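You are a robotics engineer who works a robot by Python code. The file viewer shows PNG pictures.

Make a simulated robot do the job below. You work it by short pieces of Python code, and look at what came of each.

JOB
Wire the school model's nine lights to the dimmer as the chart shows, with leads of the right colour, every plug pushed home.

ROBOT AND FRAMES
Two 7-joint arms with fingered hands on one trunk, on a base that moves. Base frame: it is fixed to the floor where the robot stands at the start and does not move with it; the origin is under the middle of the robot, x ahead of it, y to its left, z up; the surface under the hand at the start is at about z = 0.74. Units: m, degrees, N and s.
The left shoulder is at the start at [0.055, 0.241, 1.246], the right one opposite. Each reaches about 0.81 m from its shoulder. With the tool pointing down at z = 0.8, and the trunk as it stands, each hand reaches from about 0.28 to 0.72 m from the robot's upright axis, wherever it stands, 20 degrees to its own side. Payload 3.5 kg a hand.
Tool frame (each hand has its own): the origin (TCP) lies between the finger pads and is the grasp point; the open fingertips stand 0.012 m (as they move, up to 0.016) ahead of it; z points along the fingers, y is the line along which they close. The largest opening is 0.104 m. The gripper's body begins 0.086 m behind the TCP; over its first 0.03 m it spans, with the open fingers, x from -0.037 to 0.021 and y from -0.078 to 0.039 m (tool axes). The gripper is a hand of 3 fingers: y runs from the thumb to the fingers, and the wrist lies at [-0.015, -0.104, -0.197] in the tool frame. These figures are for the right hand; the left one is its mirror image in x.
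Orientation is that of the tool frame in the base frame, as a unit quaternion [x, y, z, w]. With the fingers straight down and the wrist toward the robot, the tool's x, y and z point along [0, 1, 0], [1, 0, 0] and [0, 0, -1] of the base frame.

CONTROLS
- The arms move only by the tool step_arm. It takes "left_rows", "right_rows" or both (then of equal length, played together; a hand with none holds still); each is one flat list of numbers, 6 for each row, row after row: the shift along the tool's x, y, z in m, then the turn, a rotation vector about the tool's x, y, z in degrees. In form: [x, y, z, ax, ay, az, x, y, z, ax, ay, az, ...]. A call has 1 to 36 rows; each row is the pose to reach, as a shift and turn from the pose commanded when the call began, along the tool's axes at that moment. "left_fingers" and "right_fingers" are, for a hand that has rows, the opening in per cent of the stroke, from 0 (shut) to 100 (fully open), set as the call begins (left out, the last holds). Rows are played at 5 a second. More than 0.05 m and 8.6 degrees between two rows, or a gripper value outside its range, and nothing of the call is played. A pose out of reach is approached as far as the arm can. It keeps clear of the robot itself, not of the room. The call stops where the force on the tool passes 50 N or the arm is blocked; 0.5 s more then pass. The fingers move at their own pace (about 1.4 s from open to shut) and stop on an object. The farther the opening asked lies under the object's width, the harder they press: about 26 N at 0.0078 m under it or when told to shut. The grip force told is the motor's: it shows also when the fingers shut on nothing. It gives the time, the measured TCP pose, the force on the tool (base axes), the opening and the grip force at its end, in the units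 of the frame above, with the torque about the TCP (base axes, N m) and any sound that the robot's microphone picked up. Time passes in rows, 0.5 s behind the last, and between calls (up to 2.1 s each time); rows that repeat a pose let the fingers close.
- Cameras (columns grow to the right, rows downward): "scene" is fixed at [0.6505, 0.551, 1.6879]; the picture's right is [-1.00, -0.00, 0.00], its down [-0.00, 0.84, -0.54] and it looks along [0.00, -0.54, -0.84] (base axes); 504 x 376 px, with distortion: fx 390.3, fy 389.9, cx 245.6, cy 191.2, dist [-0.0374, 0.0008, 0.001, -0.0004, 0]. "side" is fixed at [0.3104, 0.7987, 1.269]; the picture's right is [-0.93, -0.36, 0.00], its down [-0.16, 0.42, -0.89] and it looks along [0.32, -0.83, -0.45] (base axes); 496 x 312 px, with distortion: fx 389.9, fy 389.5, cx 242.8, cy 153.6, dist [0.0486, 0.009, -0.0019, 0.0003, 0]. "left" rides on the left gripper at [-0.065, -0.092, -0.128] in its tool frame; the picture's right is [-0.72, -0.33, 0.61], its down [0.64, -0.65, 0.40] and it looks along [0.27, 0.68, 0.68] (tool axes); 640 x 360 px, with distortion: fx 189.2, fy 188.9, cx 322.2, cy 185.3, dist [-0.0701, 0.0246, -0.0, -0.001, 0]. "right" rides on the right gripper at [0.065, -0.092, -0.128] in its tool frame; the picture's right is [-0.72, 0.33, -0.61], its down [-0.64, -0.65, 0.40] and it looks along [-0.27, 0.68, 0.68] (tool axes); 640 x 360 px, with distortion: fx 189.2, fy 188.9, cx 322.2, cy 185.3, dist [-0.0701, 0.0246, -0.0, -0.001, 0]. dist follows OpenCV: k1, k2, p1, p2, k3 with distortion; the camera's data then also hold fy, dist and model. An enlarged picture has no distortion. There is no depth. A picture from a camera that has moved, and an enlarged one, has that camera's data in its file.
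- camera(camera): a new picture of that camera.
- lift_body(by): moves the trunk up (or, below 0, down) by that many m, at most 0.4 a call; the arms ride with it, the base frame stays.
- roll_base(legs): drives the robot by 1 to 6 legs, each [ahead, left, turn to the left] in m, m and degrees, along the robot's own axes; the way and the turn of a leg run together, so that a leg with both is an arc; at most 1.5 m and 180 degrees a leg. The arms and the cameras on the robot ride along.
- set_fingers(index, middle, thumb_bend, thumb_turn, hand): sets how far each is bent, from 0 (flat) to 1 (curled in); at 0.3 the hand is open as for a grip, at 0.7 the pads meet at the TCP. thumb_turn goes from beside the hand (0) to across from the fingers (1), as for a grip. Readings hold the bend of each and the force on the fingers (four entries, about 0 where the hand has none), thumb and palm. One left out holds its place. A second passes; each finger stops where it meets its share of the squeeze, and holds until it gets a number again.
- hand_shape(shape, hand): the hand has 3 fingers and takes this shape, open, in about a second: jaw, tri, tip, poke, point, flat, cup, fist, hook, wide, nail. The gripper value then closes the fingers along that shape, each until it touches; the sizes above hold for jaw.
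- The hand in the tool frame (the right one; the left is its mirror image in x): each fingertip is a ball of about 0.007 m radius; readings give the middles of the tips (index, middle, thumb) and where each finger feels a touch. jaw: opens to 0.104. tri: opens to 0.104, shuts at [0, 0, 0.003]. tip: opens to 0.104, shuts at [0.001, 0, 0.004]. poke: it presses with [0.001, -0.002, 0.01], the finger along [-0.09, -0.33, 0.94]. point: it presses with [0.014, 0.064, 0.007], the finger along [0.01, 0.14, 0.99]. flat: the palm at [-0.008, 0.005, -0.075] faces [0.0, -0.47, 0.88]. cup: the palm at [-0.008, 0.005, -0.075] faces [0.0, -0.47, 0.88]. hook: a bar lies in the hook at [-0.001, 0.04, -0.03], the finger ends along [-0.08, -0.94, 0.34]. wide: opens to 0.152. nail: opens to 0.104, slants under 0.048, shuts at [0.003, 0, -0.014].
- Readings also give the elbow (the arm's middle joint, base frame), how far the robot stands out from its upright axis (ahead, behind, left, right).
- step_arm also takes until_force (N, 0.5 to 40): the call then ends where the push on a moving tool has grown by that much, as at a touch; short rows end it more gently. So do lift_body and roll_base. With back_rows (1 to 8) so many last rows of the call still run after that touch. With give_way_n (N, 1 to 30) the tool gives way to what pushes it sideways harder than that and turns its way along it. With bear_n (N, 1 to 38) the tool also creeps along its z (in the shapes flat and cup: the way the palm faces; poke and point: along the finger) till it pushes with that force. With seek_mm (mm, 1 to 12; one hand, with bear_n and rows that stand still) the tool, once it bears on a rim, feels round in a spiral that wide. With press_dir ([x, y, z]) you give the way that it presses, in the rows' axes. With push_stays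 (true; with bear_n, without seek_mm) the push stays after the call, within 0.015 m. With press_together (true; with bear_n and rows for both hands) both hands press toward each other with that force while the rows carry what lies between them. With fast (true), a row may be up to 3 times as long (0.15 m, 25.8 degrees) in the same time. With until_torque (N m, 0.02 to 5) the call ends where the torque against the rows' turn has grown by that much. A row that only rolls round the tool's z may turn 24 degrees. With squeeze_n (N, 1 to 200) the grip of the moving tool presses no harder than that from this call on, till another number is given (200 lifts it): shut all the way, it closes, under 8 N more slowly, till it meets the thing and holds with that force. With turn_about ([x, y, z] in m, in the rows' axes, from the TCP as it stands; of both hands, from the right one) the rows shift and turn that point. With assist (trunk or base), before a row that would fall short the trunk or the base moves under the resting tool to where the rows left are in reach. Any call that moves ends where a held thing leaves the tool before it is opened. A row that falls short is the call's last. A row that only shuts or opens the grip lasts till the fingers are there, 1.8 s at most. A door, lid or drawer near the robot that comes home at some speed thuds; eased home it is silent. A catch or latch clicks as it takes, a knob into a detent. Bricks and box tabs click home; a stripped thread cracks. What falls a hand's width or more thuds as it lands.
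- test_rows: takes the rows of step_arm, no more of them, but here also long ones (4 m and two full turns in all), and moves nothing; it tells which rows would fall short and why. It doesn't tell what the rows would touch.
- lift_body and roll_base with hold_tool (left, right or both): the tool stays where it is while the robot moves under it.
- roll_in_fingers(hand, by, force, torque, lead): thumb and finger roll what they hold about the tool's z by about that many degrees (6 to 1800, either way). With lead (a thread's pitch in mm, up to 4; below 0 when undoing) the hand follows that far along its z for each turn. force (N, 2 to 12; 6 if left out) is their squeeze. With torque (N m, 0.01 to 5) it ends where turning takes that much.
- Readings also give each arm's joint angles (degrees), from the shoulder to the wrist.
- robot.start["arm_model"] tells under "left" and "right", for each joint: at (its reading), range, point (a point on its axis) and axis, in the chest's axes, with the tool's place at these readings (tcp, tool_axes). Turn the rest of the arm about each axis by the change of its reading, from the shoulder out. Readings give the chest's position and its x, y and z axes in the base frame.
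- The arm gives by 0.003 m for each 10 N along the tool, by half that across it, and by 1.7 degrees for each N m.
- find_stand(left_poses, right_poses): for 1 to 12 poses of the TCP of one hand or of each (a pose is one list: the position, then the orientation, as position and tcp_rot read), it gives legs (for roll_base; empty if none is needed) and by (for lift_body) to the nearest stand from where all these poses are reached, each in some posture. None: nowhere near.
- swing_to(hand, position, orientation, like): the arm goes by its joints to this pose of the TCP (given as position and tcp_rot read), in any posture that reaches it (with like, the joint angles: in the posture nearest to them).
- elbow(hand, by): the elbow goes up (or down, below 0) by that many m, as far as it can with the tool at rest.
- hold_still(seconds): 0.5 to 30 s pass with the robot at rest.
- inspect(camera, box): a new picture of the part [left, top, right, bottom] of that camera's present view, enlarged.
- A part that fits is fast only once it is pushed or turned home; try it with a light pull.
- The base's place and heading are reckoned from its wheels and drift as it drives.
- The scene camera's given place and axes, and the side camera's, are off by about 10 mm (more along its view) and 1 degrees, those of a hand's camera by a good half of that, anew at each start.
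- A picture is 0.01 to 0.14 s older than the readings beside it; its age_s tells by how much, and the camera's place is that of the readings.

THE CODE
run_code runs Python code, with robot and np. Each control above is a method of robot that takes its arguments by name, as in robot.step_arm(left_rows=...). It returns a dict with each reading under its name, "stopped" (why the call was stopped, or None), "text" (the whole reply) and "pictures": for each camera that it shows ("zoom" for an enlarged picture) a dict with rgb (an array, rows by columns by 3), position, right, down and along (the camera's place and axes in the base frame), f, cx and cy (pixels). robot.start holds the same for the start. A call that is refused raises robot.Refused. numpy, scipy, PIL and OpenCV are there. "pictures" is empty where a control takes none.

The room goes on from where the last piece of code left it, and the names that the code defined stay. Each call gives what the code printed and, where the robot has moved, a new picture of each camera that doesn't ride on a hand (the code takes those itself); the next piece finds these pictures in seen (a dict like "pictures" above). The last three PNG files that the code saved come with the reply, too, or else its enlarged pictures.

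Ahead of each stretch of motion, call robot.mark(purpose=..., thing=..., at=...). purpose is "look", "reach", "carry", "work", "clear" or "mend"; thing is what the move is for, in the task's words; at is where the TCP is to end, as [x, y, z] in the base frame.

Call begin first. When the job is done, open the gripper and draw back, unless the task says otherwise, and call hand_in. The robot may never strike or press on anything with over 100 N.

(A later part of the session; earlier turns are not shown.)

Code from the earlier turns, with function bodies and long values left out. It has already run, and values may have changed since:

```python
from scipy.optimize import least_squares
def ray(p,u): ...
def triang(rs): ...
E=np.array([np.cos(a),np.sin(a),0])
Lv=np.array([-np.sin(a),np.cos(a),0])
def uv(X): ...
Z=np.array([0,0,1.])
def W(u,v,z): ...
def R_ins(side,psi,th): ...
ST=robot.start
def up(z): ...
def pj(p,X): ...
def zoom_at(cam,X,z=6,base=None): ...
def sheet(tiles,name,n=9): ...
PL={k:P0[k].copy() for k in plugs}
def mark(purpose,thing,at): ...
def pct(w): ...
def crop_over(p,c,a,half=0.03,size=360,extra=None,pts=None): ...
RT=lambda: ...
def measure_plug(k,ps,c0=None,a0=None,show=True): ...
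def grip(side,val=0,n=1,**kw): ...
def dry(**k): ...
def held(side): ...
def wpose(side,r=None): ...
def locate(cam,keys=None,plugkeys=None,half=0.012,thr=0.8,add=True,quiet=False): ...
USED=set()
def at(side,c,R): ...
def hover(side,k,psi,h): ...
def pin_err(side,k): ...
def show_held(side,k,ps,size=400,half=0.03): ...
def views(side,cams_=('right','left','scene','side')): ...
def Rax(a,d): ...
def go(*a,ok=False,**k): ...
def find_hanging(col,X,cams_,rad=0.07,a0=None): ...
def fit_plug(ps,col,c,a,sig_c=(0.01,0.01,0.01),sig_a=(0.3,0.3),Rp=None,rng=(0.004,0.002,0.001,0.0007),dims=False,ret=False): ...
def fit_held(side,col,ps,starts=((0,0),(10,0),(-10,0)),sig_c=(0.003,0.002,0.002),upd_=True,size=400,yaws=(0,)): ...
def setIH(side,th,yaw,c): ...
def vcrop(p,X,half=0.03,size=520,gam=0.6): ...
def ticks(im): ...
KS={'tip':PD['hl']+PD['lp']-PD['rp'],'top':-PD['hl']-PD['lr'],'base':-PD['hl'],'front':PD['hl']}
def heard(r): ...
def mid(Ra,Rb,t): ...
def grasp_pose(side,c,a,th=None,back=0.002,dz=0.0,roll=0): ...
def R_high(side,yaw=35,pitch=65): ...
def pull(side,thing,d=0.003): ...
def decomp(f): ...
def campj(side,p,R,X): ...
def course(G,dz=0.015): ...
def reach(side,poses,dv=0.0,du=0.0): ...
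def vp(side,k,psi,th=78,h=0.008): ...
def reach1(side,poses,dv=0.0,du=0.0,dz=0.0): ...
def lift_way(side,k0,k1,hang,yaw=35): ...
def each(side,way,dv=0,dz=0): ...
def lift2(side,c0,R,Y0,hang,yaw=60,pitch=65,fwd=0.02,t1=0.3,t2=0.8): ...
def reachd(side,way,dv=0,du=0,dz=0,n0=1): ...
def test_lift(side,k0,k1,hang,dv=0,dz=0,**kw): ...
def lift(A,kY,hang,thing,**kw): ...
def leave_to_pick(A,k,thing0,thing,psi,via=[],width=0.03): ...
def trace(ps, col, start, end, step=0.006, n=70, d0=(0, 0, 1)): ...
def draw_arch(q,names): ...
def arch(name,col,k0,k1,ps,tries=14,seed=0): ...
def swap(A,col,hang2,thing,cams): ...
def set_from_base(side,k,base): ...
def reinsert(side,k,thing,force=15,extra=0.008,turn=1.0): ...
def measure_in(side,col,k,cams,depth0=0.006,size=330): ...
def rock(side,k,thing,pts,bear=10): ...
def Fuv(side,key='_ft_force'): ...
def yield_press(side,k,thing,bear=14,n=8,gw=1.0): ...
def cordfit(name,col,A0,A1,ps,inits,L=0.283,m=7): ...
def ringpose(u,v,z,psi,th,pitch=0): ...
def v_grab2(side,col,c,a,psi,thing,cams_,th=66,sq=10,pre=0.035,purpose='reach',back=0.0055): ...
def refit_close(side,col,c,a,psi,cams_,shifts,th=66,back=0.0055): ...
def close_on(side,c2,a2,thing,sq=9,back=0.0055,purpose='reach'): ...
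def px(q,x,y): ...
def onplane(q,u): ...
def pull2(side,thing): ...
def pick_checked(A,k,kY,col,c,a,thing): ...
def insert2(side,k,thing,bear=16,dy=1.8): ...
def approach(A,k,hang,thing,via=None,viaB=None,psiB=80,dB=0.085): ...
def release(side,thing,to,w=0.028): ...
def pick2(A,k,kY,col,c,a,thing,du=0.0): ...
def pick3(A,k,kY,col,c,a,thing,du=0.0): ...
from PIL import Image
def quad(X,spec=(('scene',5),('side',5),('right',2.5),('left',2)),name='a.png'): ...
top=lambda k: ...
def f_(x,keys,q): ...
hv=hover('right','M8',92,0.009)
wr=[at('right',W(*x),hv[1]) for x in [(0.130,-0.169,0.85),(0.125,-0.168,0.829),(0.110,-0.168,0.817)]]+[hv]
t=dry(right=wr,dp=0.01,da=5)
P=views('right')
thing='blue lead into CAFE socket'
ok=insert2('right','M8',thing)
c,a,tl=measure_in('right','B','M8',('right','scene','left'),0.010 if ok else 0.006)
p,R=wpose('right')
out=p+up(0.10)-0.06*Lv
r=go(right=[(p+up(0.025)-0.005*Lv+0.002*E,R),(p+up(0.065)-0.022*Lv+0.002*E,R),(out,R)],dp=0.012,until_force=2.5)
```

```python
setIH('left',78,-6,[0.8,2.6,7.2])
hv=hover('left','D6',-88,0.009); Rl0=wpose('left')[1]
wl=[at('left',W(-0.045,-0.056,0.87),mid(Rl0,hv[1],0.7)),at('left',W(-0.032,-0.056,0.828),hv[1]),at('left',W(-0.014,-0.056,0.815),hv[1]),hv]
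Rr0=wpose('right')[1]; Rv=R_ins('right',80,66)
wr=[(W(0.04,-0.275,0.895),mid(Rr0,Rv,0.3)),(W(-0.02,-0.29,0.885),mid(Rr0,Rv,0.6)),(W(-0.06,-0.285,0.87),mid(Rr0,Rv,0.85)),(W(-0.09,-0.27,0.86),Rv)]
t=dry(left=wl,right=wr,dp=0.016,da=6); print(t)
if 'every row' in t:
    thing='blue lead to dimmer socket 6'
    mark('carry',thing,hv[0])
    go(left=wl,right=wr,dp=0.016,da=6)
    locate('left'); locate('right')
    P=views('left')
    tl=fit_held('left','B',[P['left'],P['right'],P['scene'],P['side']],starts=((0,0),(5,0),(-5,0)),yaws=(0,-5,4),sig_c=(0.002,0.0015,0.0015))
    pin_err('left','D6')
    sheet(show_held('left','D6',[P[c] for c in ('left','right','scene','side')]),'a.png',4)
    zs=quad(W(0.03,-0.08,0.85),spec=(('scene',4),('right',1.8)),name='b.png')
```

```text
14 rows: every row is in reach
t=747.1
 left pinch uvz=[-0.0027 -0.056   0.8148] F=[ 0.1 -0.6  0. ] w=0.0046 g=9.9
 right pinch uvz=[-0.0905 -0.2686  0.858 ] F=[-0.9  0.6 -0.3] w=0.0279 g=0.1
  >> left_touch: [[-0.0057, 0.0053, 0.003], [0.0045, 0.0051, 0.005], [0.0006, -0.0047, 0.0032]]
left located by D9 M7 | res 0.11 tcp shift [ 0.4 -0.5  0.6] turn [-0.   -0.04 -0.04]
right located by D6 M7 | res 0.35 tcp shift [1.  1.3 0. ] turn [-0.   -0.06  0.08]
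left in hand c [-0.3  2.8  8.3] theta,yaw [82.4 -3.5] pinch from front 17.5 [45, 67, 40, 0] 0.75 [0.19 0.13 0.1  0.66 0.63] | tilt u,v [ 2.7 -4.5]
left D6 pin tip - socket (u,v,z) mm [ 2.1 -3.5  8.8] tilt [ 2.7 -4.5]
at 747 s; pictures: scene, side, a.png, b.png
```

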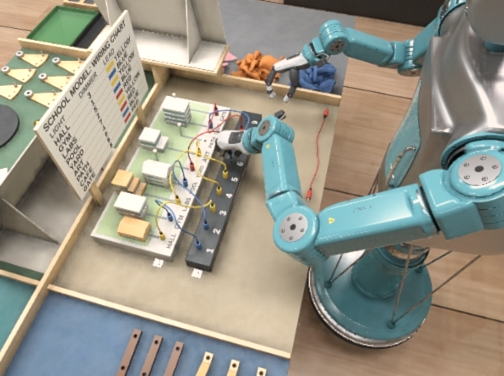

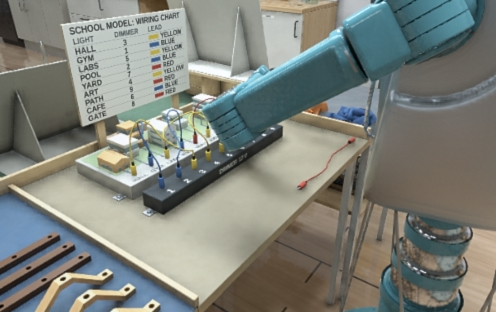

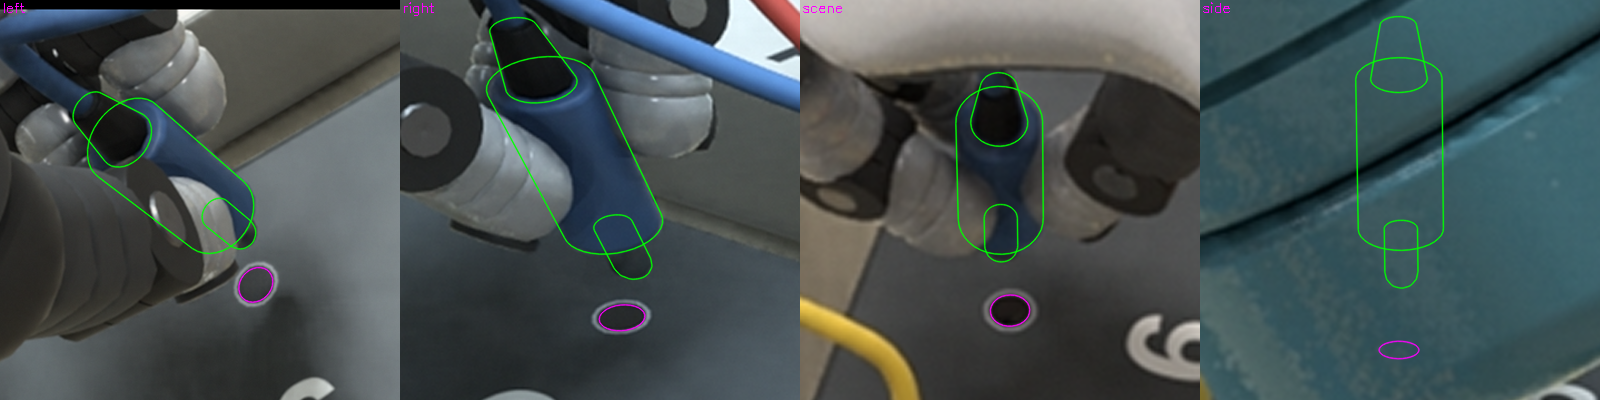

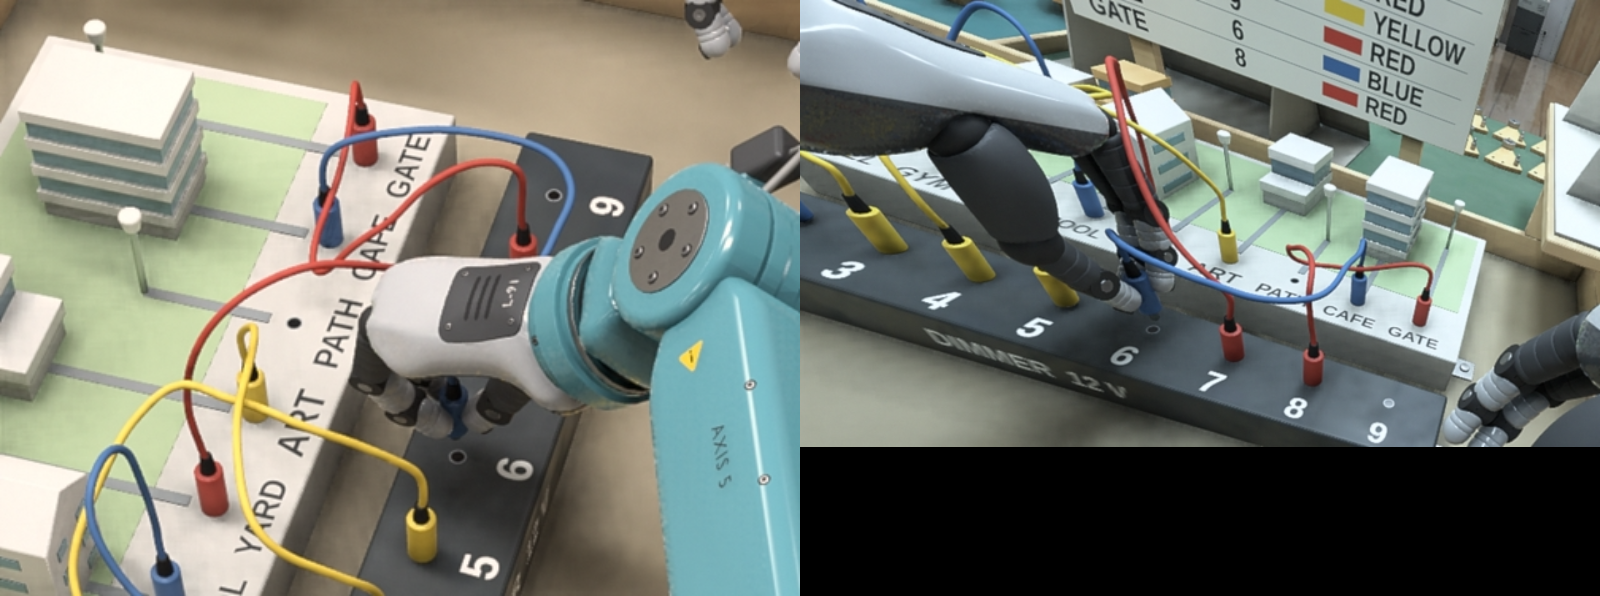

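```python
thing='blue lead into dimmer socket 6'
ok=insert2('left','D6',thing)
print(ok)
c,a,tl=measure_in('left','B','D6',('left','right','scene'),0.010 if ok else 0.006)
sheet(tl,'a.png',3)
zs=quad(W(0.0,-0.08,0.84),spec=(('scene',5),('right',3)),name='b.png')
```

```text
D6 depth by reading 4.8 mm F [ 0.7  1.8 -0.9] [5.7, 6.9, 0.0, 0.0, 7.7, 0.0] [] stopped in row 8 (left hand): the force on the tool changed 
D6 sank 11.6 F [1.  3.  9.1] [8.5, 7.8, 0.0, 0.0, 8.9, 0.0] ['heard: snap'] None
pull [ 2.6  2.  -2.1] []
True
D6 centre [-0.6 -0.  11.8] axis [-0.04  -0.02  -0.999] [50, 60, 30] 0.69 [0.14 0.11 0.23 0.8  0.64]
left D6 pin tip - socket (u,v,z) mm [  0.   -0.1 -11.1] tilt [ 0.1 -0.5]
[-2.1  5.1  5.1] [82.9 -3.2]
tips [array([ 6.6, -7.4, 14.8]), array([-1.2, 11.2, 12.2]), array([-13.8,   3. ,  13.9])]
at 752 s; pictures: scene, side, a.png, b.png
```

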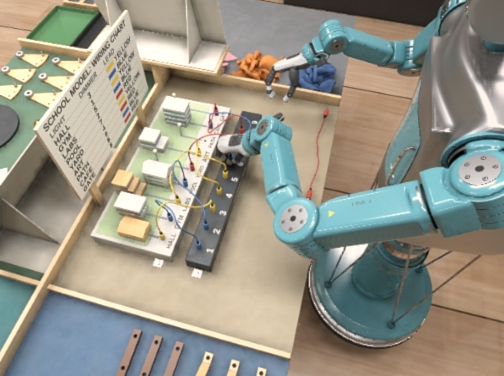

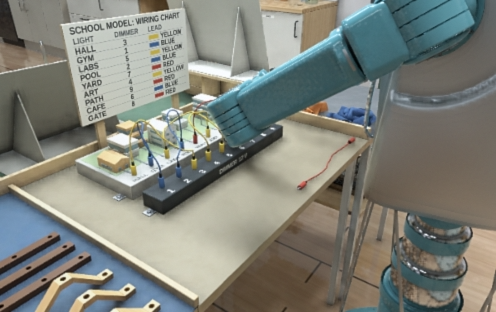

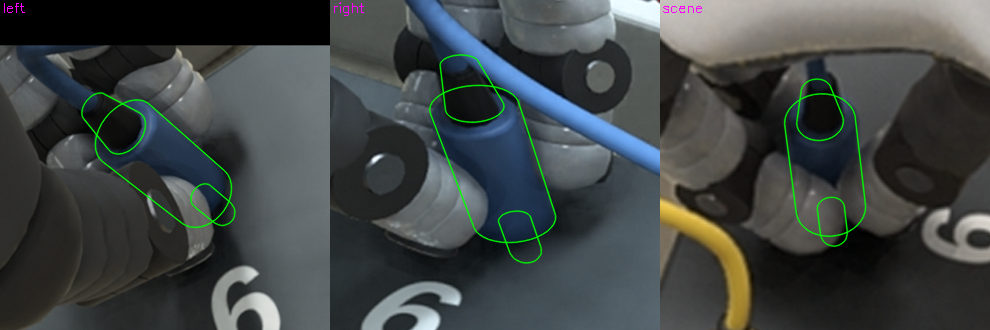

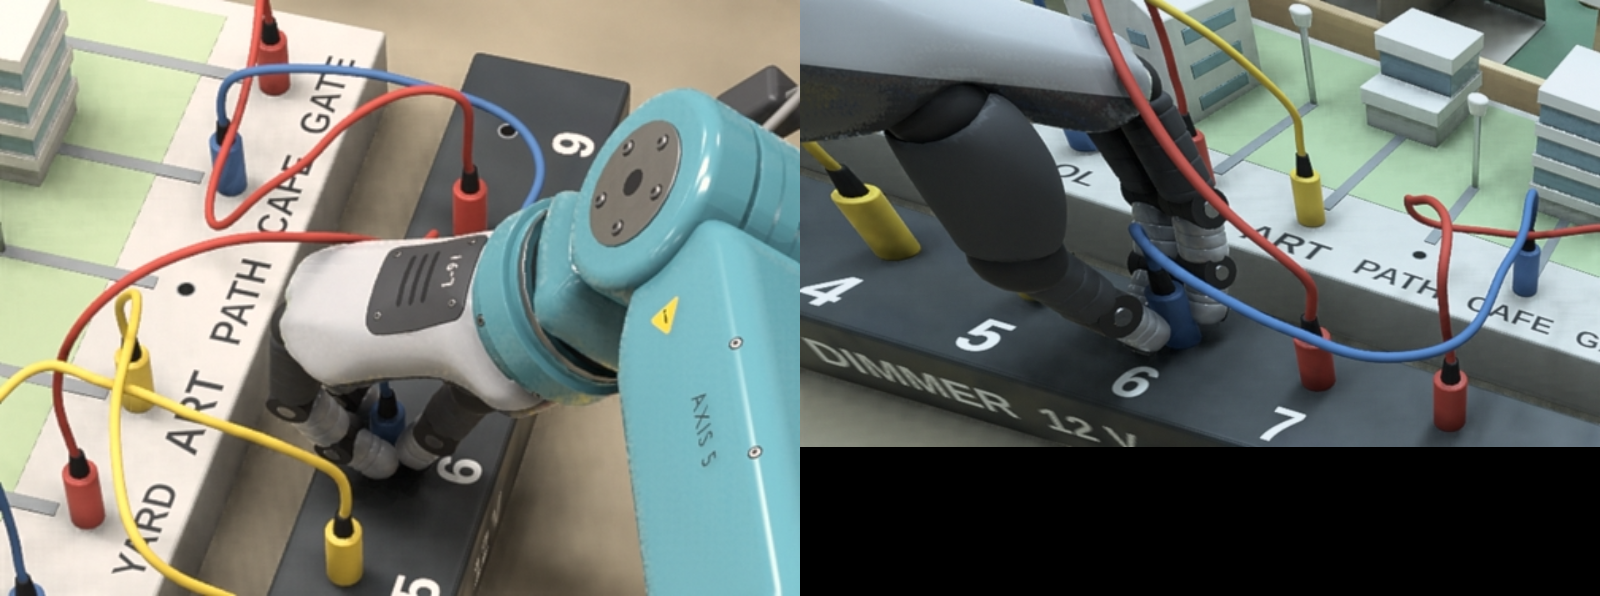

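```python
USED.add('D6')
p,R=wpose('left'); out=p+up(0.032)+0.021*Lv-0.07*E
mark('clear','blue lead in dimmer socket 6',out)
grip('left',pct(0.026),n=2)
r=go(left=[(p+up(0.012)+0.010*Lv,R),(p+up(0.027)+0.020*Lv-0.004*E,R),(p+up(0.032)+0.021*Lv-0.03*E,R),(out,R)],dp=0.01,until_force=2.5)
print(r['stopped'],heard(r))
locate('left'); locate('right')
zs=quad(W(0.04,-0.13,0.84),spec=(('scene',4),('side',4),('right',2),('left',2)))
```

```text
t=753.6
 left pinch uvz=[-0.0053 -0.0537  0.7922] F=[ 0.5  1.2 -0.7] w=0.0265 g=0.1
 right pinch uvz=[-0.0895 -0.2673  0.858 ] F=[0.  0.  0.1] w=0.0279 g=0.1
t=758.1
 left pinch uvz=[-0.0754 -0.0334  0.825 ] F=[ 0.3  0.6 -0.8] w=0.0264 g=0.0
 right pinch uvz=[-0.0895 -0.2673  0.858 ] F=[ 0.  -0.4  0.4] w=0.0279 g=0.1
None []
left located by D9 | res 0.05 tcp shift [ 0.2 -1.1  0.8] turn [-0.04 -0.01 -0.02]
right located by M7 | res 0.05 tcp shift [0.5 0.1 0.5] turn [ 0.   -0.03 -0.01]
at 758 s; pictures: scene, side, a.png
```

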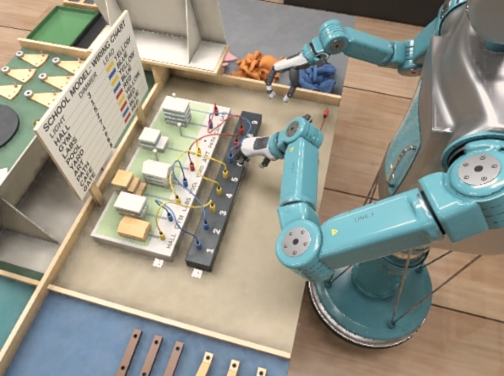

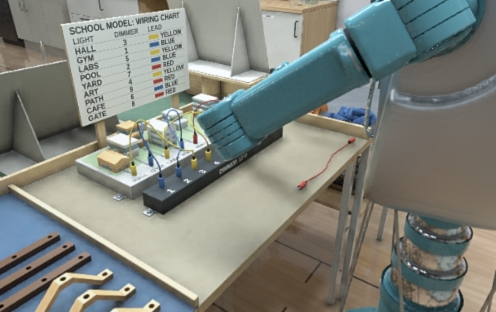

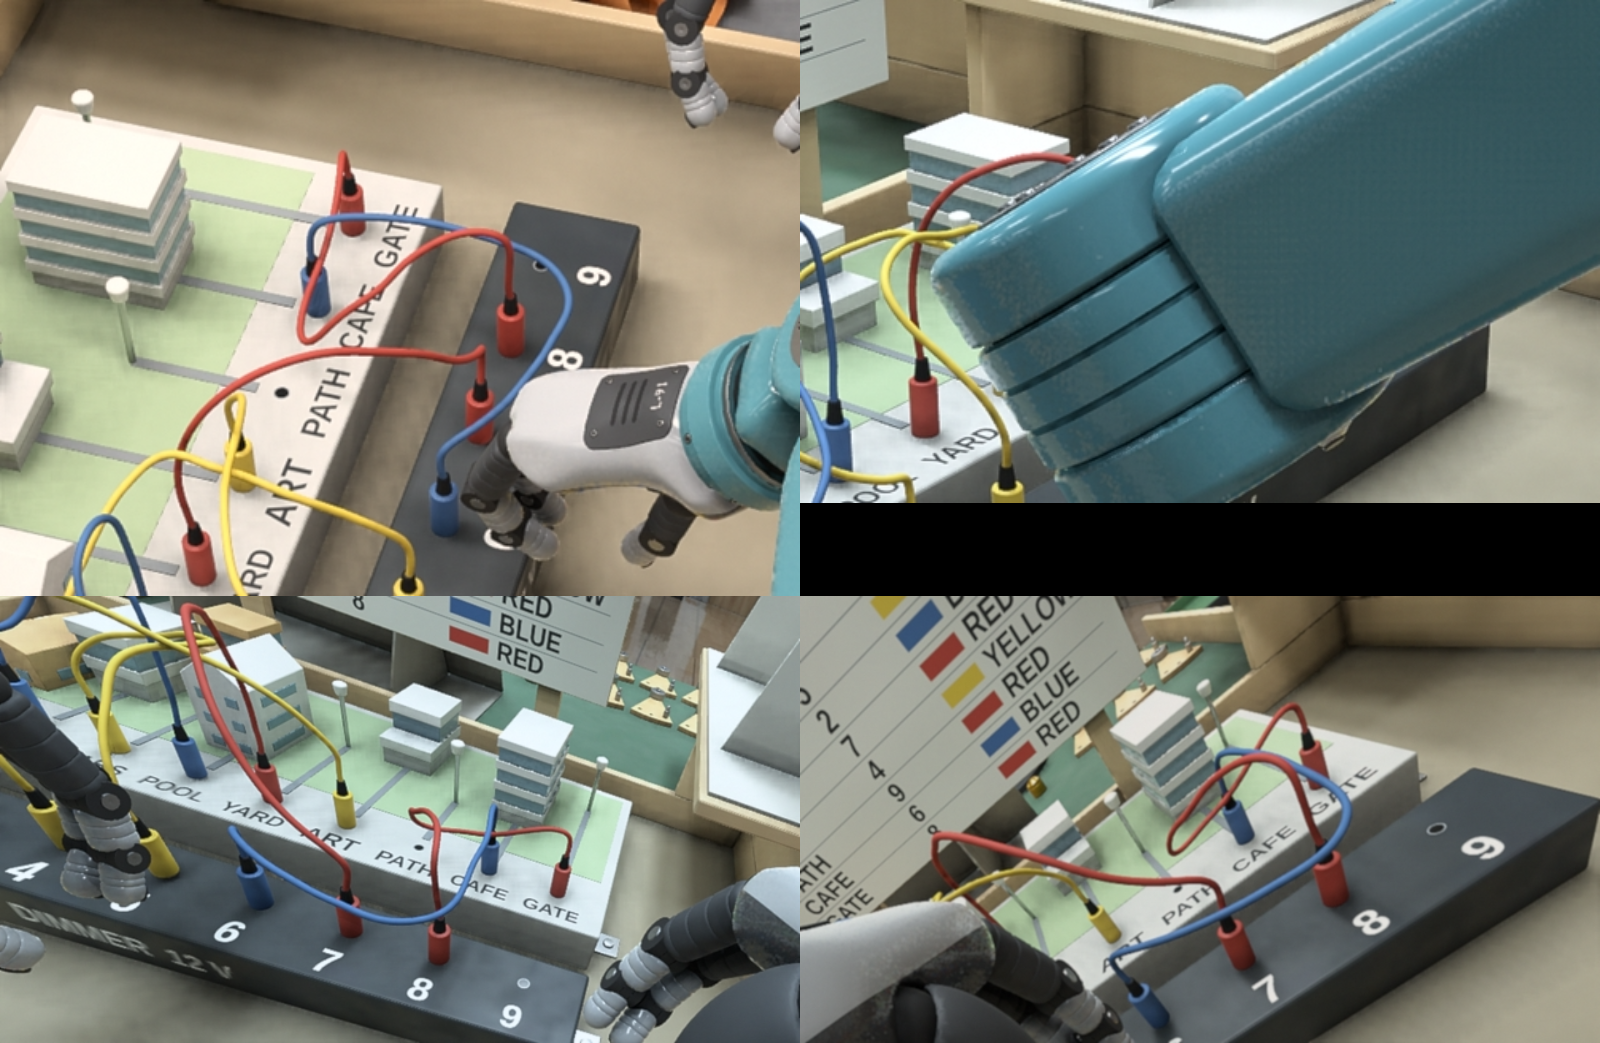

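```python
pp=[zs[c] for c in ('scene','right','left')]
cordfit('Rb','R',top('M9'),top('D8'),pp,[[W(0.095,-0.21,0.838),W(0.088,-0.16,0.83),W(0.085,-0.118,0.83),W(0.045,-0.145,0.86),W(0.005,-0.168,0.85)]])
cordfit('Bb','B',top('M8'),top('D6'),pp,[[W(0.09,-0.17,0.84),W(0.03,-0.185,0.845),W(-0.025,-0.15,0.84),W(-0.012,-0.075,0.835)]])
cordfit('Ra','R',top('M5'),top('D7'),pp,[[W(0.097,0,0.85),W(0.07,-0.02,0.91),W(0.02,-0.06,0.89),W(0,-0.1,0.845)]])
ims=[draw_arch(q,['Rb','Ra','Bb','Yb']) for q in pp]
Image.fromarray(np.hstack(ims)).save('a.png')
```

```text
Rb cost 155 len 0.259 [(0.098, -0.217, 0.834), (0.088, -0.197, 0.833), (0.088, -0.166, 0.827), (0.089, -0.137, 0.825), (0.069, -0.129, 0.825), (0.052, -0.144, 0.834), (0.03, -0.157, 0.853), (0.009, -0.162, 0.86), (-0.001, -0.165, 0.844), (-0.0, -0.168, 0.815)]
Bb cost 70 len 0.283 [(0.093, -0.168, 0.836), (0.071, -0.171, 0.846), (0.041, -0.176, 0.845), (0.01, -0.179, 0.839), (-0.019, -0.172, 0.835), (-0.031, -0.149, 0.837), (-0.032, -0.12, 0.839), (-0.024, -0.091, 0.841), (-0.009, -0.066, 0.837), (-0.0, -0.056, 0.815)]
Ra cost 80 len 0.279 [(0.1, -0.0, 0.84), (0.096, -0.001, 0.867), (0.085, -0.005, 0.891), (0.068, -0.015, 0.907), (0.05, -0.033, 0.908), (0.038, -0.052, 0.892), (0.017, -0.068, 0.876), (-0.001, -0.088, 0.861), (-0.004, -0.11, 0.841), (0.0, -0.112, 0.815)]
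at 758 s; pictures: a.png
```

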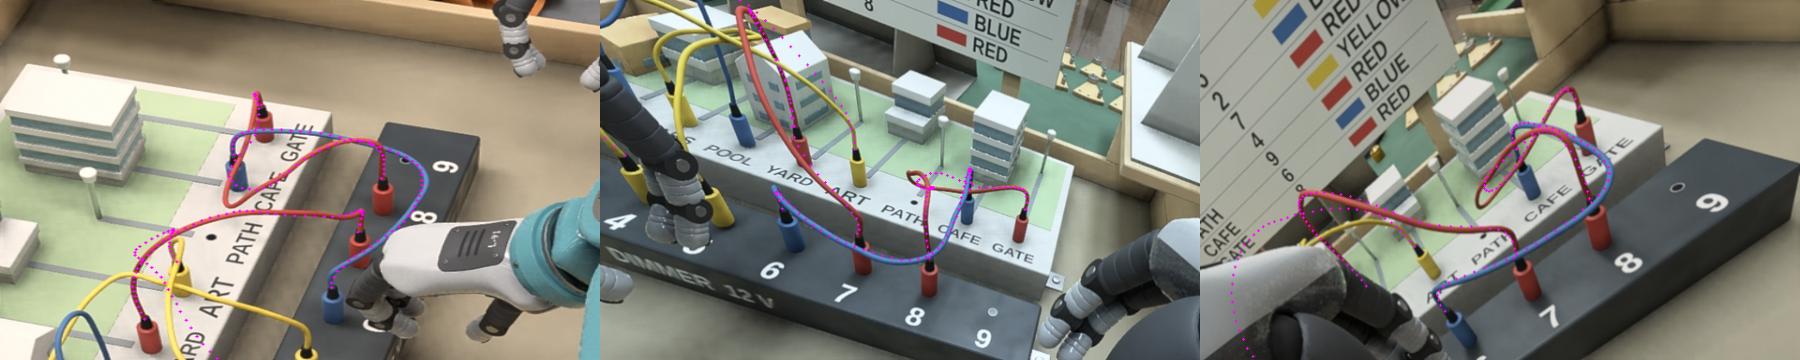

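```python
g=grasp_pose('right',PL['RcR'],-Lv)
print(reachd('right',[(g[0]+up(0.08),g[1]),(g[0]+up(0.03),g[1]),g]))
for Yf in ((-0.238,-0.027),(-0.21,-0.06),(-0.18,-0.08),(-0.16,-0.10)):
    PL['Yf']=W(Yf[0],Yf[1],0.747)
    for hv_ in (-0.08,-0.12):
        print(Yf,hv_,[test_lift('right','RcR','Yf',[-0.115,hv_,0.805],yaw=yw,pitch=65,fwd=fw) for yw,fw in ((55,0.02),(65,0.02),(55,0.05))])
PL.pop('Yf')
print(np.round(uv(PL['RcR']),4),np.round(uv(PL['RcL']),4))
ps=[zoom_at(cm,[PL[k]],6) for k in ('RcR','RcL') for cm in ('scene','side')]
sheet([crop_over(q,PL[k],s_*Lv,size=330,half=0.05) for q,k,s_ in zip(ps,('RcR','RcR','RcL','RcL'),(-1,-1,1,1))],'a.png',4)
```

```text
ok
(-0.238, -0.027) -0.08 ['x4/19 joint 4 at its 16', 'x4/19 joint 4 at its 12', 'x5/21 joint 4 at its 9']
(-0.238, -0.027) -0.12 ['x4/21 joint 4 at its 6', 'x4/21 joint 4 at its 5', 'x5/22 joint 4 at its 5']
(-0.21, -0.06) -0.08 ['x4/16 joint 4 at its 23', 'x4/16 joint 4 at its 21', 'x5/17 joint 4 at its 18']
(-0.21, -0.06) -0.12 ['x4/17 joint 4 at its 18', 'x4/17 joint 4 at its 15', 'x6/19 joint 4 at its 31']
(-0.18, -0.08) -0.08 ['x4/15 joint 4 at its 20', 'x4/16 joint 4 at its 9', 'ok']
(-0.18, -0.08) -0.12 ['x4/15 joint 4 at its 20', 'x4/16 joint 4 at its 9', 'ok']
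(-0.16, -0.1) -0.08 ['x4/14 joint 4 at its 19', 'x4/15 joint 4 at its 6', 'ok']
(-0.16, -0.1) -0.12 ['x4/14 joint 4 at its 19', 'x5/15 joint 4 at its 34', 'ok']
[-0.2384 -0.3579  0.7466] [-0.2377 -0.0271  0.7466]
at 758 s; pictures: scene, side, a.png
```

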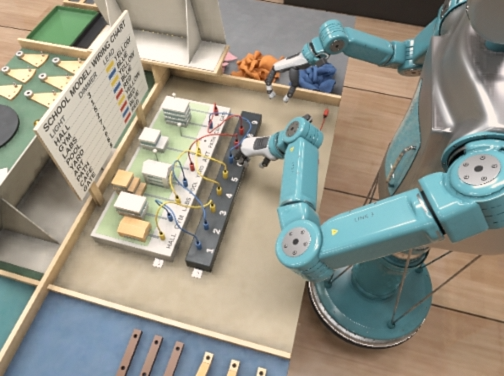

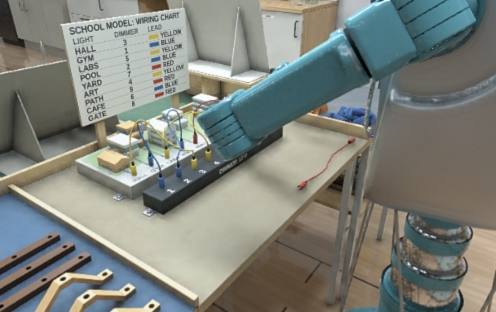

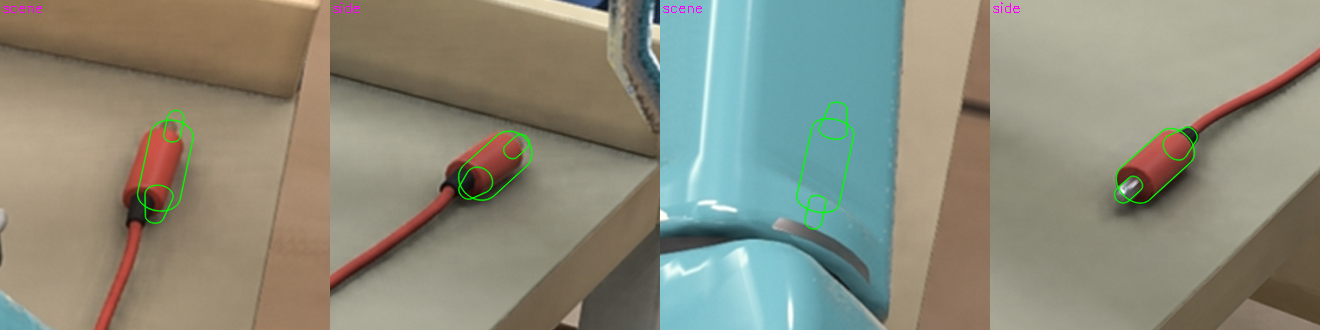

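```python
thing='red lead for PATH'; hang=[-0.115,-0.08,0.805]
c0,a0,_=measure_plug('RcR',ps[:2],show=False) if False else (PL['RcR'],None,None)
PL['RcR']=PL['RcR']+0.003*E
g=grasp_pose('right',PL['RcR'],-Lv); Rr0=wpose('right')[1]
ps=approach('right','RcR',hang,thing,via=[(W(-0.16,-0.315,0.84),mid(Rr0,g[1],0.45))],dB=0.09)
c,a,tl=measure_plug('RcR',ps)
sheet(tl,'a.png',3)
```

```text
Traceback (most recent call last):
  File "code219", line 13, in approach
    go(**{A:wa,B:wb,A[0]+'f':pct(0.023),B[0]+'f':pct(0.03)},dp=0.03,da=7,nmin=8)
    ~~^^^^^^^^^^^^^^^^^^^^^^^^^^^^^^^^^^^^^^^^^^^^^^^^^^^^^^^^^^^^^^^^^^^^^^^^^^
  File "code59", line 5, in go
    r=_go(*a,**k)
  File "code40", line 146, in go
    starts={s:cmd(s) for s in ways}; D=path(starts,ways,dp,da,nmin)
                                       ~~~~^^^^^^^^^^^^^^^^^^^^^^^^
  File "code17", line 85, in path
    Pi=PchipInterpolator(T,P)(ts) if n>1 else P[0]+np.outer(ts/T[-1],P[1]-P[0])
       ~~~~~~~~~~~~~~~~~^^^^^
ValueError: The length of `y` along `axis`=0 doesn't match the length of `x`
at 759 s; pictures: scene, side
```

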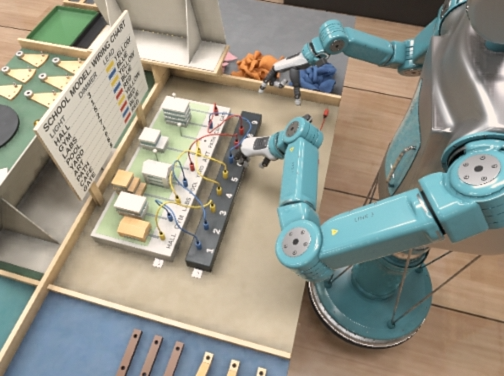

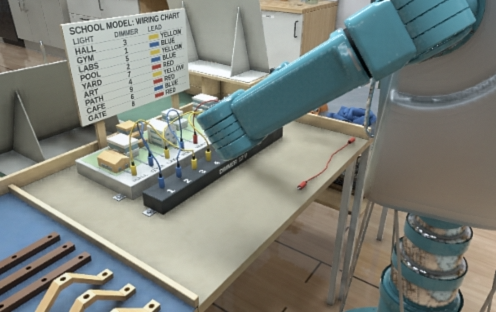

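```python
pl,Rl0=wpose('left')
ps=approach('right','RcR',hang,thing,via=[(W(-0.16,-0.315,0.84),mid(Rr0,g[1],0.45))],viaB=[(pl*0.65+0.35*W(-0.11,0.01,0.83),mid(Rl0,R_ins('left',-80,66),0.35))],dB=0.09)
c,a,tl=measure_plug('RcR',ps)
sheet(tl,'a.png',3)
```

```text
t=761.6
 left pinch uvz=[-0.1102  0.0082  0.8267] F=[-0.7 -0.7 -0.2] w=0.0290 g=0.0
 right pinch uvz=[-0.2361 -0.3564  0.7742] F=[-0.4 -0.5  0.1] w=0.0249 g=0.2
right located by D9 | res 0.04 tcp shift [0.  1.  0.1] turn [ 0.01 -0.01  0.04]
left located by D9 M7 | res 0.17 tcp shift [-0.  -0.  -0.3] turn [-0.02  0.04  0.03]
RcR uvz [-0.2354 -0.3578  0.744 ] d [ 0.0284  0.0553 -2.6506] yaw -4.9 [96, 90, 42] 0.89 [0.1  0.2  0.15 0.56 0.48]
at 762 s; pictures: scene, side, a.png
```

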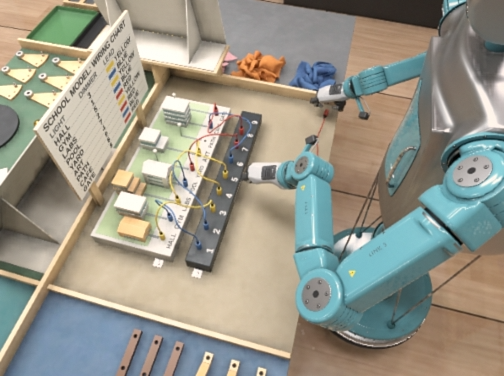

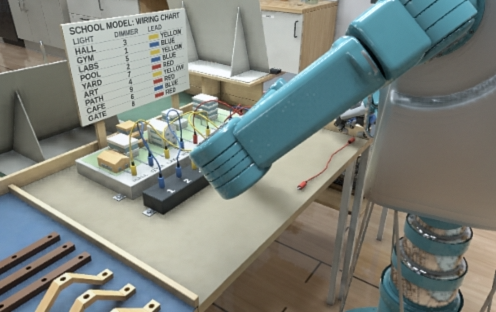

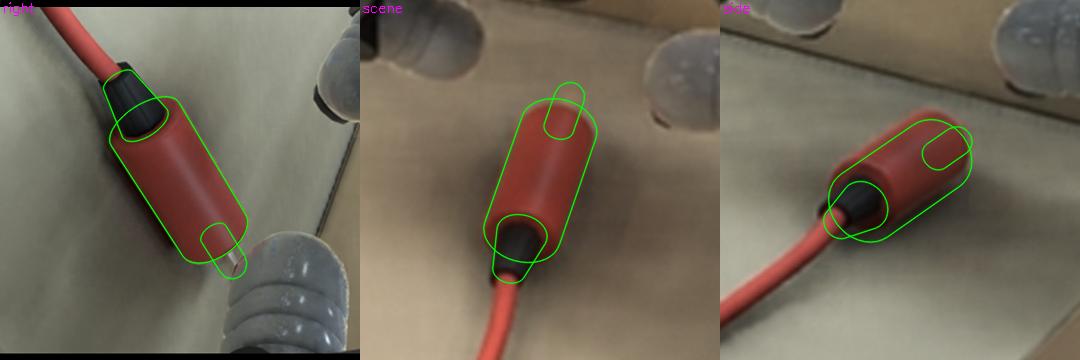

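```python
RcL0=PL['RcL'].copy()
good,tl=pick2('right','RcR','RcL','R',c,a,thing)
sheet(tl,'a.png',3)
```

```text
height 2.2 [[0.006, 0.0149, -0.0068], None, None]
t=765.9
 left pinch uvz=[-0.1102  0.0082  0.8264] F=[ 0. -0. -0.] w=0.0290 g=0.0
 right pinch uvz=[-0.2344 -0.357   0.7488] F=[0.5 0.  2.3] w=0.0082 g=5.5
  >> right_touch: [[0.0035, 0.0057, -0.01], -, [0.0029, -0.0086, -0.0137]]
0.008 [3.6, 0.0, 0.1, 0.1, 3.3, 0.1] [[0.0031, 0.0048, -0.0131], None, [0.0022, -0.0075, -0.0135]]
right in hand c [  3.6  -0.1 -10.3] theta,yaw [22.6  2.6] pinch from front 14.0 [61, 56, 56] 0.78 [0.31 0.16 0.16 0.73 0.68] | tilt u,v [ -2.1 -87.8]
good True
at 767 s; pictures: scene, side, a.png
```

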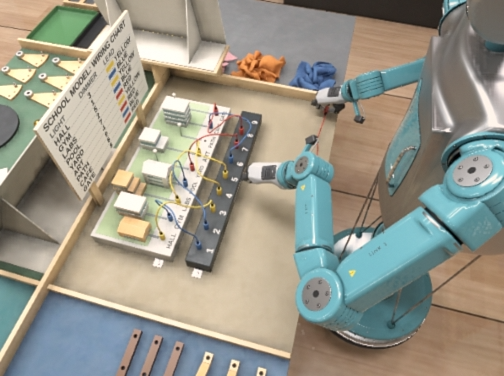

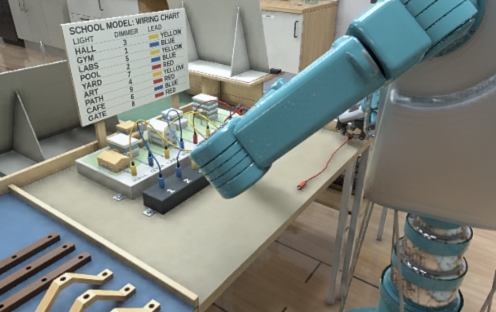

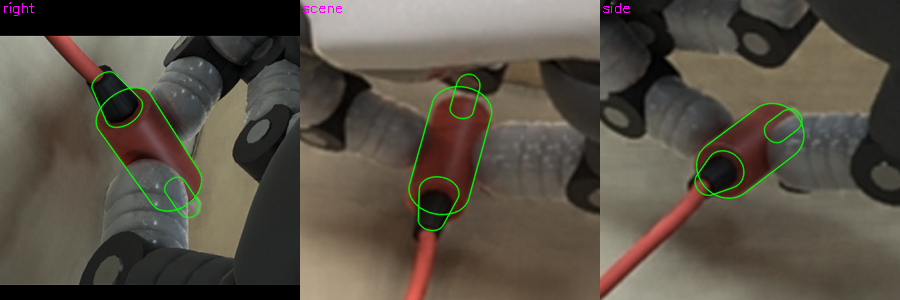

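```python
p,R=wpose('right'); Ru=R_high('right',60,65); off=np.array([0.063*np.sin(np.radians(60)),-0.063*np.cos(np.radians(60))])
exy=np.array(hang[:2])+off
pts=[(-0.188,-0.315,0.855),(-0.118,-0.215,0.965),(exy[0]-0.004,exy[1]-0.01,1.025)]
print([round(float(np.linalg.norm(W(*x)-RcL0)),3) for x in pts])
w1=[at('right',W(*x),mid(R,Ru,t)) for x,t in zip(pts,(0.3,0.78,1))]
w2=[at('right',W(exy[0],exy[1],hang[2]+0.294),Ru)]
t=dry(right=w1+w2,dp=0.022,da=6); print(t)
if 'every row' in t:
    mark('carry',thing,w2[-1][0])
    r=go(right=w1,dp=0.018,da=5,squeeze_n=12)
    r=go(right=w2,dp=0.007)
    print(r['right_width'],r['right_finger forces'])
    locate('left')
    X=W(hang[0]+0.018,hang[1]+0.015,hang[2]-0.008)
    cH,aH,tl=find_hanging('R',X,('left','scene','side'),rad=0.035)
    sheet(tl,'a.png',3)
```

```text
[0.312, 0.312, 0.341]
23 rows: every row is in reach
t=772.1
 left pinch uvz=[-0.1102  0.0082  0.8264] F=[0.  0.3 0.3] w=0.0290 g=0.1
 right pinch uvz=[-0.0674 -0.125   1.0258] F=[ 0.2 -0.4  0.5] w=0.0067 g=5.8
  >> right_touch: [[0.0026, 0.0046, -0.0113], -, [0.0037, -0.0085, -0.0122]]
t=774.8
 left pinch uvz=[-0.1102  0.0082  0.8264] F=[ 0.8 -0.3 -0.4] w=0.0290 g=0.1
 right pinch uvz=[-0.0632 -0.1152  1.1002] F=[-0.  -0.6 -1. ] w=0.0065 g=5.5
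  >> right_touch: [[0.0019, 0.0037, -0.0108], -, [0.004, -0.0083, -0.0135]]
0.0065 [4.5, 0.0, 0.1, 0.1, 4.8, 0.1]
left located by D9 M7 | res 0.08 tcp shift [-0.1  0.3 -0.4] turn [ 0.03 -0.01 -0.01]
at 778 s; pictures: scene, side, a.png
```

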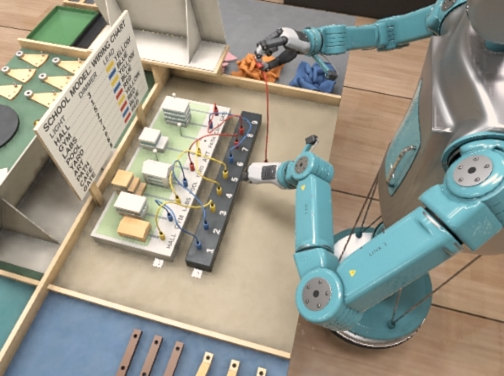

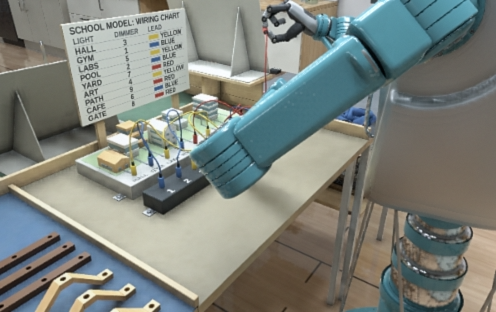

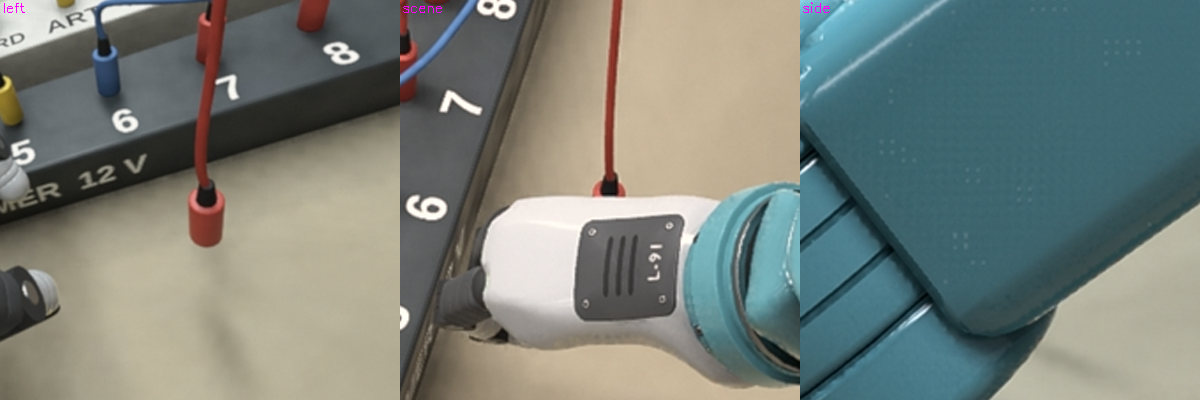

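```python
ps=[zoom_at(cm,[X],6 if cm=='scene' else 4) for cm in ('left','scene')]
qs=[vcrop(q,X,half=0.08,size=400,gam=1) for q in ps]
rs=[(qs[0]['position'],ray(qs[0],np.array([207,186.]))),(qs[1]['position'],ray(qs[1],np.array([210,176.])))]
Y=triang(rs); print(np.round(uv(Y),4),[round(float(np.linalg.norm(np.cross(Y-o,d)))*1e3,1) for o,d in rs])
cH,aH,info=fit_plug(ps,'R',Y-up(0.0219),-Z,sig_c=(0.002,0.002,0.002),sig_a=(0.1,0.1),Rp=RT(),rng=(0.003,0.0015,0.001,0.0006))
print(np.round(uv(cH),4),np.round(aH@RT(),2),info['n'],info['rms'],info['sd'])
sheet([crop_over(q,cH,aH,size=400,half=0.035) for q in ps],'a.png',2)
```

```text
[-0.1004 -0.0661  0.8114] [0.7, 0.7]
[-0.0996 -0.0628  0.7935] [ 0.1  -0.03 -0.99] [53, 19] 0.4239068179662485 [0.26 0.27 0.7  0.92 0.85]
at 778 s; pictures: a.png
```

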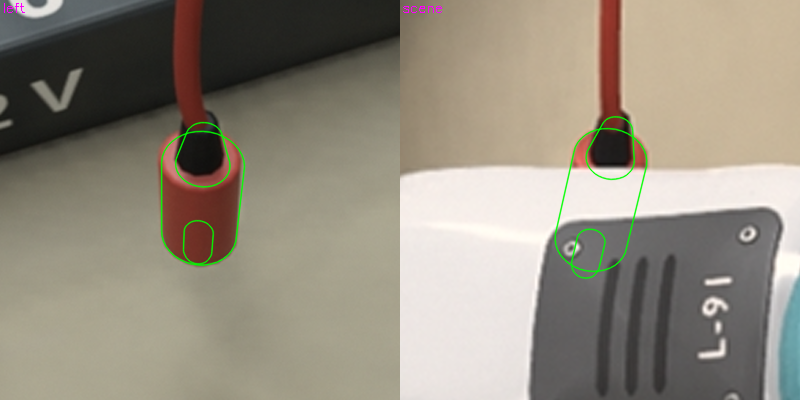

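```python
ok,c2,a2,tl=v_grab2('left','R',cH,aH,-80,thing,('left','scene'),back=0.0018)
print(ok)
p,R=wpose('left'); X=p+R@np.array([0,0.002,0.004])
qL=vcrop(zoom_at('left',[X],6),X,half=0.035,size=700,gam=0.7)
Image.fromarray(ticks(qL['rgb'])).save('b.png')
sheet(tl,'a.png',3)
```

```text
in tool [1.4 0.7 5.5] [64.9 -2.6] [59, 0] 0.49 off [-0.2  0.3  0.7]
[[-0.0081, 0.0021, 0.0024], [0.0087, 0.0105, 0.0053], [-0.0016, -0.0094, 0.0033]] [1.7, 5.7, 0.0, 0.0, 5.8, 0.0] 0.0026
True
at 783 s; pictures: scene, side, b.png, a.png
```

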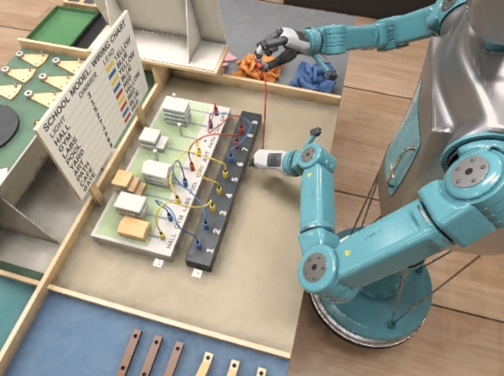

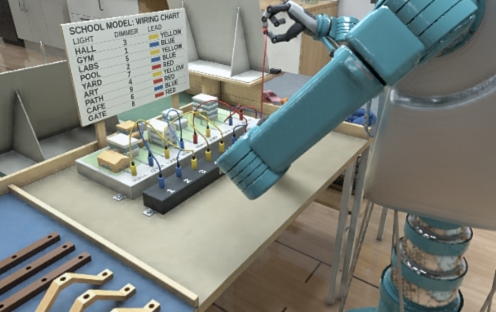

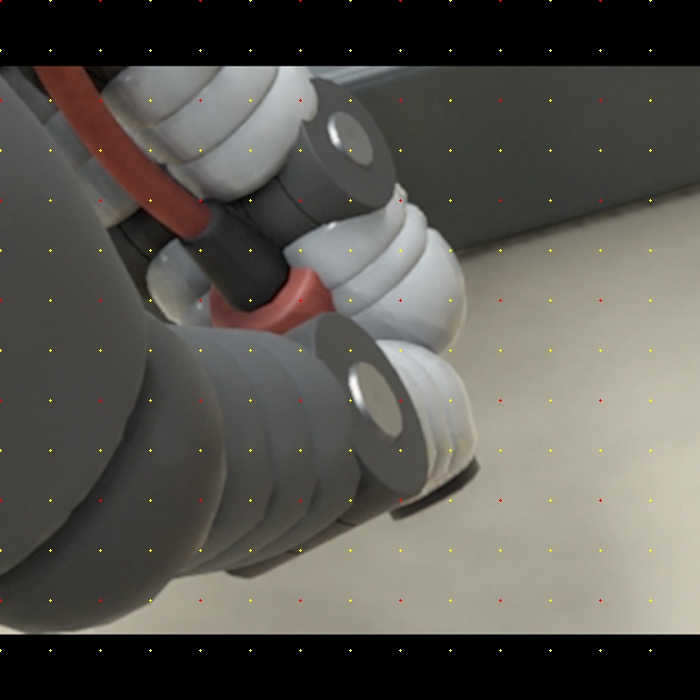

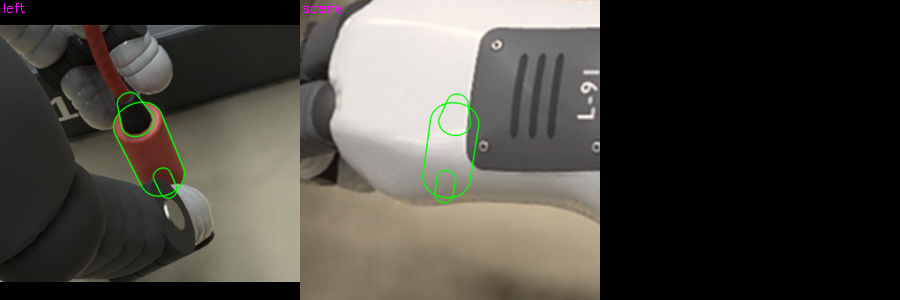

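```python
print(ST['left_touch'],ST['left_fingertips'],ST['left_finger forces'])
def f2(x,keys,q,m0):
    t,y=np.radians(x[3:5]); a=np.array([np.cos(t)*np.cos(y),np.sin(y),np.sin(t)*np.cos(y)]); c=x[:3]*1e-3; r=[]
    mm=((p-q['position'])@q['along'])/q['f']*1e3
    for k,u in keys.items(): r+=list((pj(q,p+R@(c+a*KS[k]))[0]-u)*mm/0.3)
    s=(0.0035-c[2])/a[2]; m=(c+a*s)*1e3
    return r+[(m[0]-m0[0])/2,(m[1]-m0[1])/1.0,(x[3]-72)/10,(x[4])/10]
s=least_squares(f2,[1,1,7,72,0],args=({'top':(200,218),'base':(264,283)},qL,(2,1))); print(np.round(s.x,1),np.round(s.fun,1))
```

```text
[[-0.0064, 0.0018, 0.0], [0.0048, 0.0071, 0.0049], [0.0007, -0.004, 0.0026]] [[-0.0081, 0.0021, 0.0024], [0.0087, 0.0105, 0.0053], [-0.0016, -0.0094, 0.0033]] [1.7, 5.7, 0.0, 0.0, 5.8, 0.0]
[  1.2   1.    3.2  82.6 -20.5] [ 0.9  0.8 -1.  -0.8 -0.4 -0.2  1.1 -2. ]
at 783 s; pictures: none, as the robot has not moved
```

```python
tiles=[]
q0=zoom_at('left',[X],6)
for m0,sx in (((2,2),0.7),((4,2),0.7),((0,2),0.7)):
    def f3(x):
        r=f2(x,{'top':(200,218),'base':(264,283)},qL,m0); r[4]*=2/sx; r[6]*=0.5; r[7]*=0.5; return r
    s=least_squares(f3,[1,1,7,72,0]); print(m0,np.round(s.x,1),np.round(s.fun,1))
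    setIH('left',s.x[3],s.x[4],s.x[:3]); c_,a_=held('left'); tiles.append(crop_over(q0,c_,a_,size=500,half=0.03))
sheet(tiles,'a.png',3)
```

```text
(2, 2) [  1.9   1.2   5.   85.1 -28.6] [ 0.6  0.3 -0.7 -0.2 -0.3  0.   0.7 -1.4]
(4, 2) [  3.2   1.4   5.3  81.5 -29.8] [ 1.1 -0.1 -1.6  0.5 -1.5  0.5  0.5 -1.5]
(0, 2) [  0.6   1.    4.5  88.2 -26.7] [ 0.1  0.7  0.1 -1.   0.7 -0.5  0.8 -1.3]
at 783 s; pictures: a.png
```

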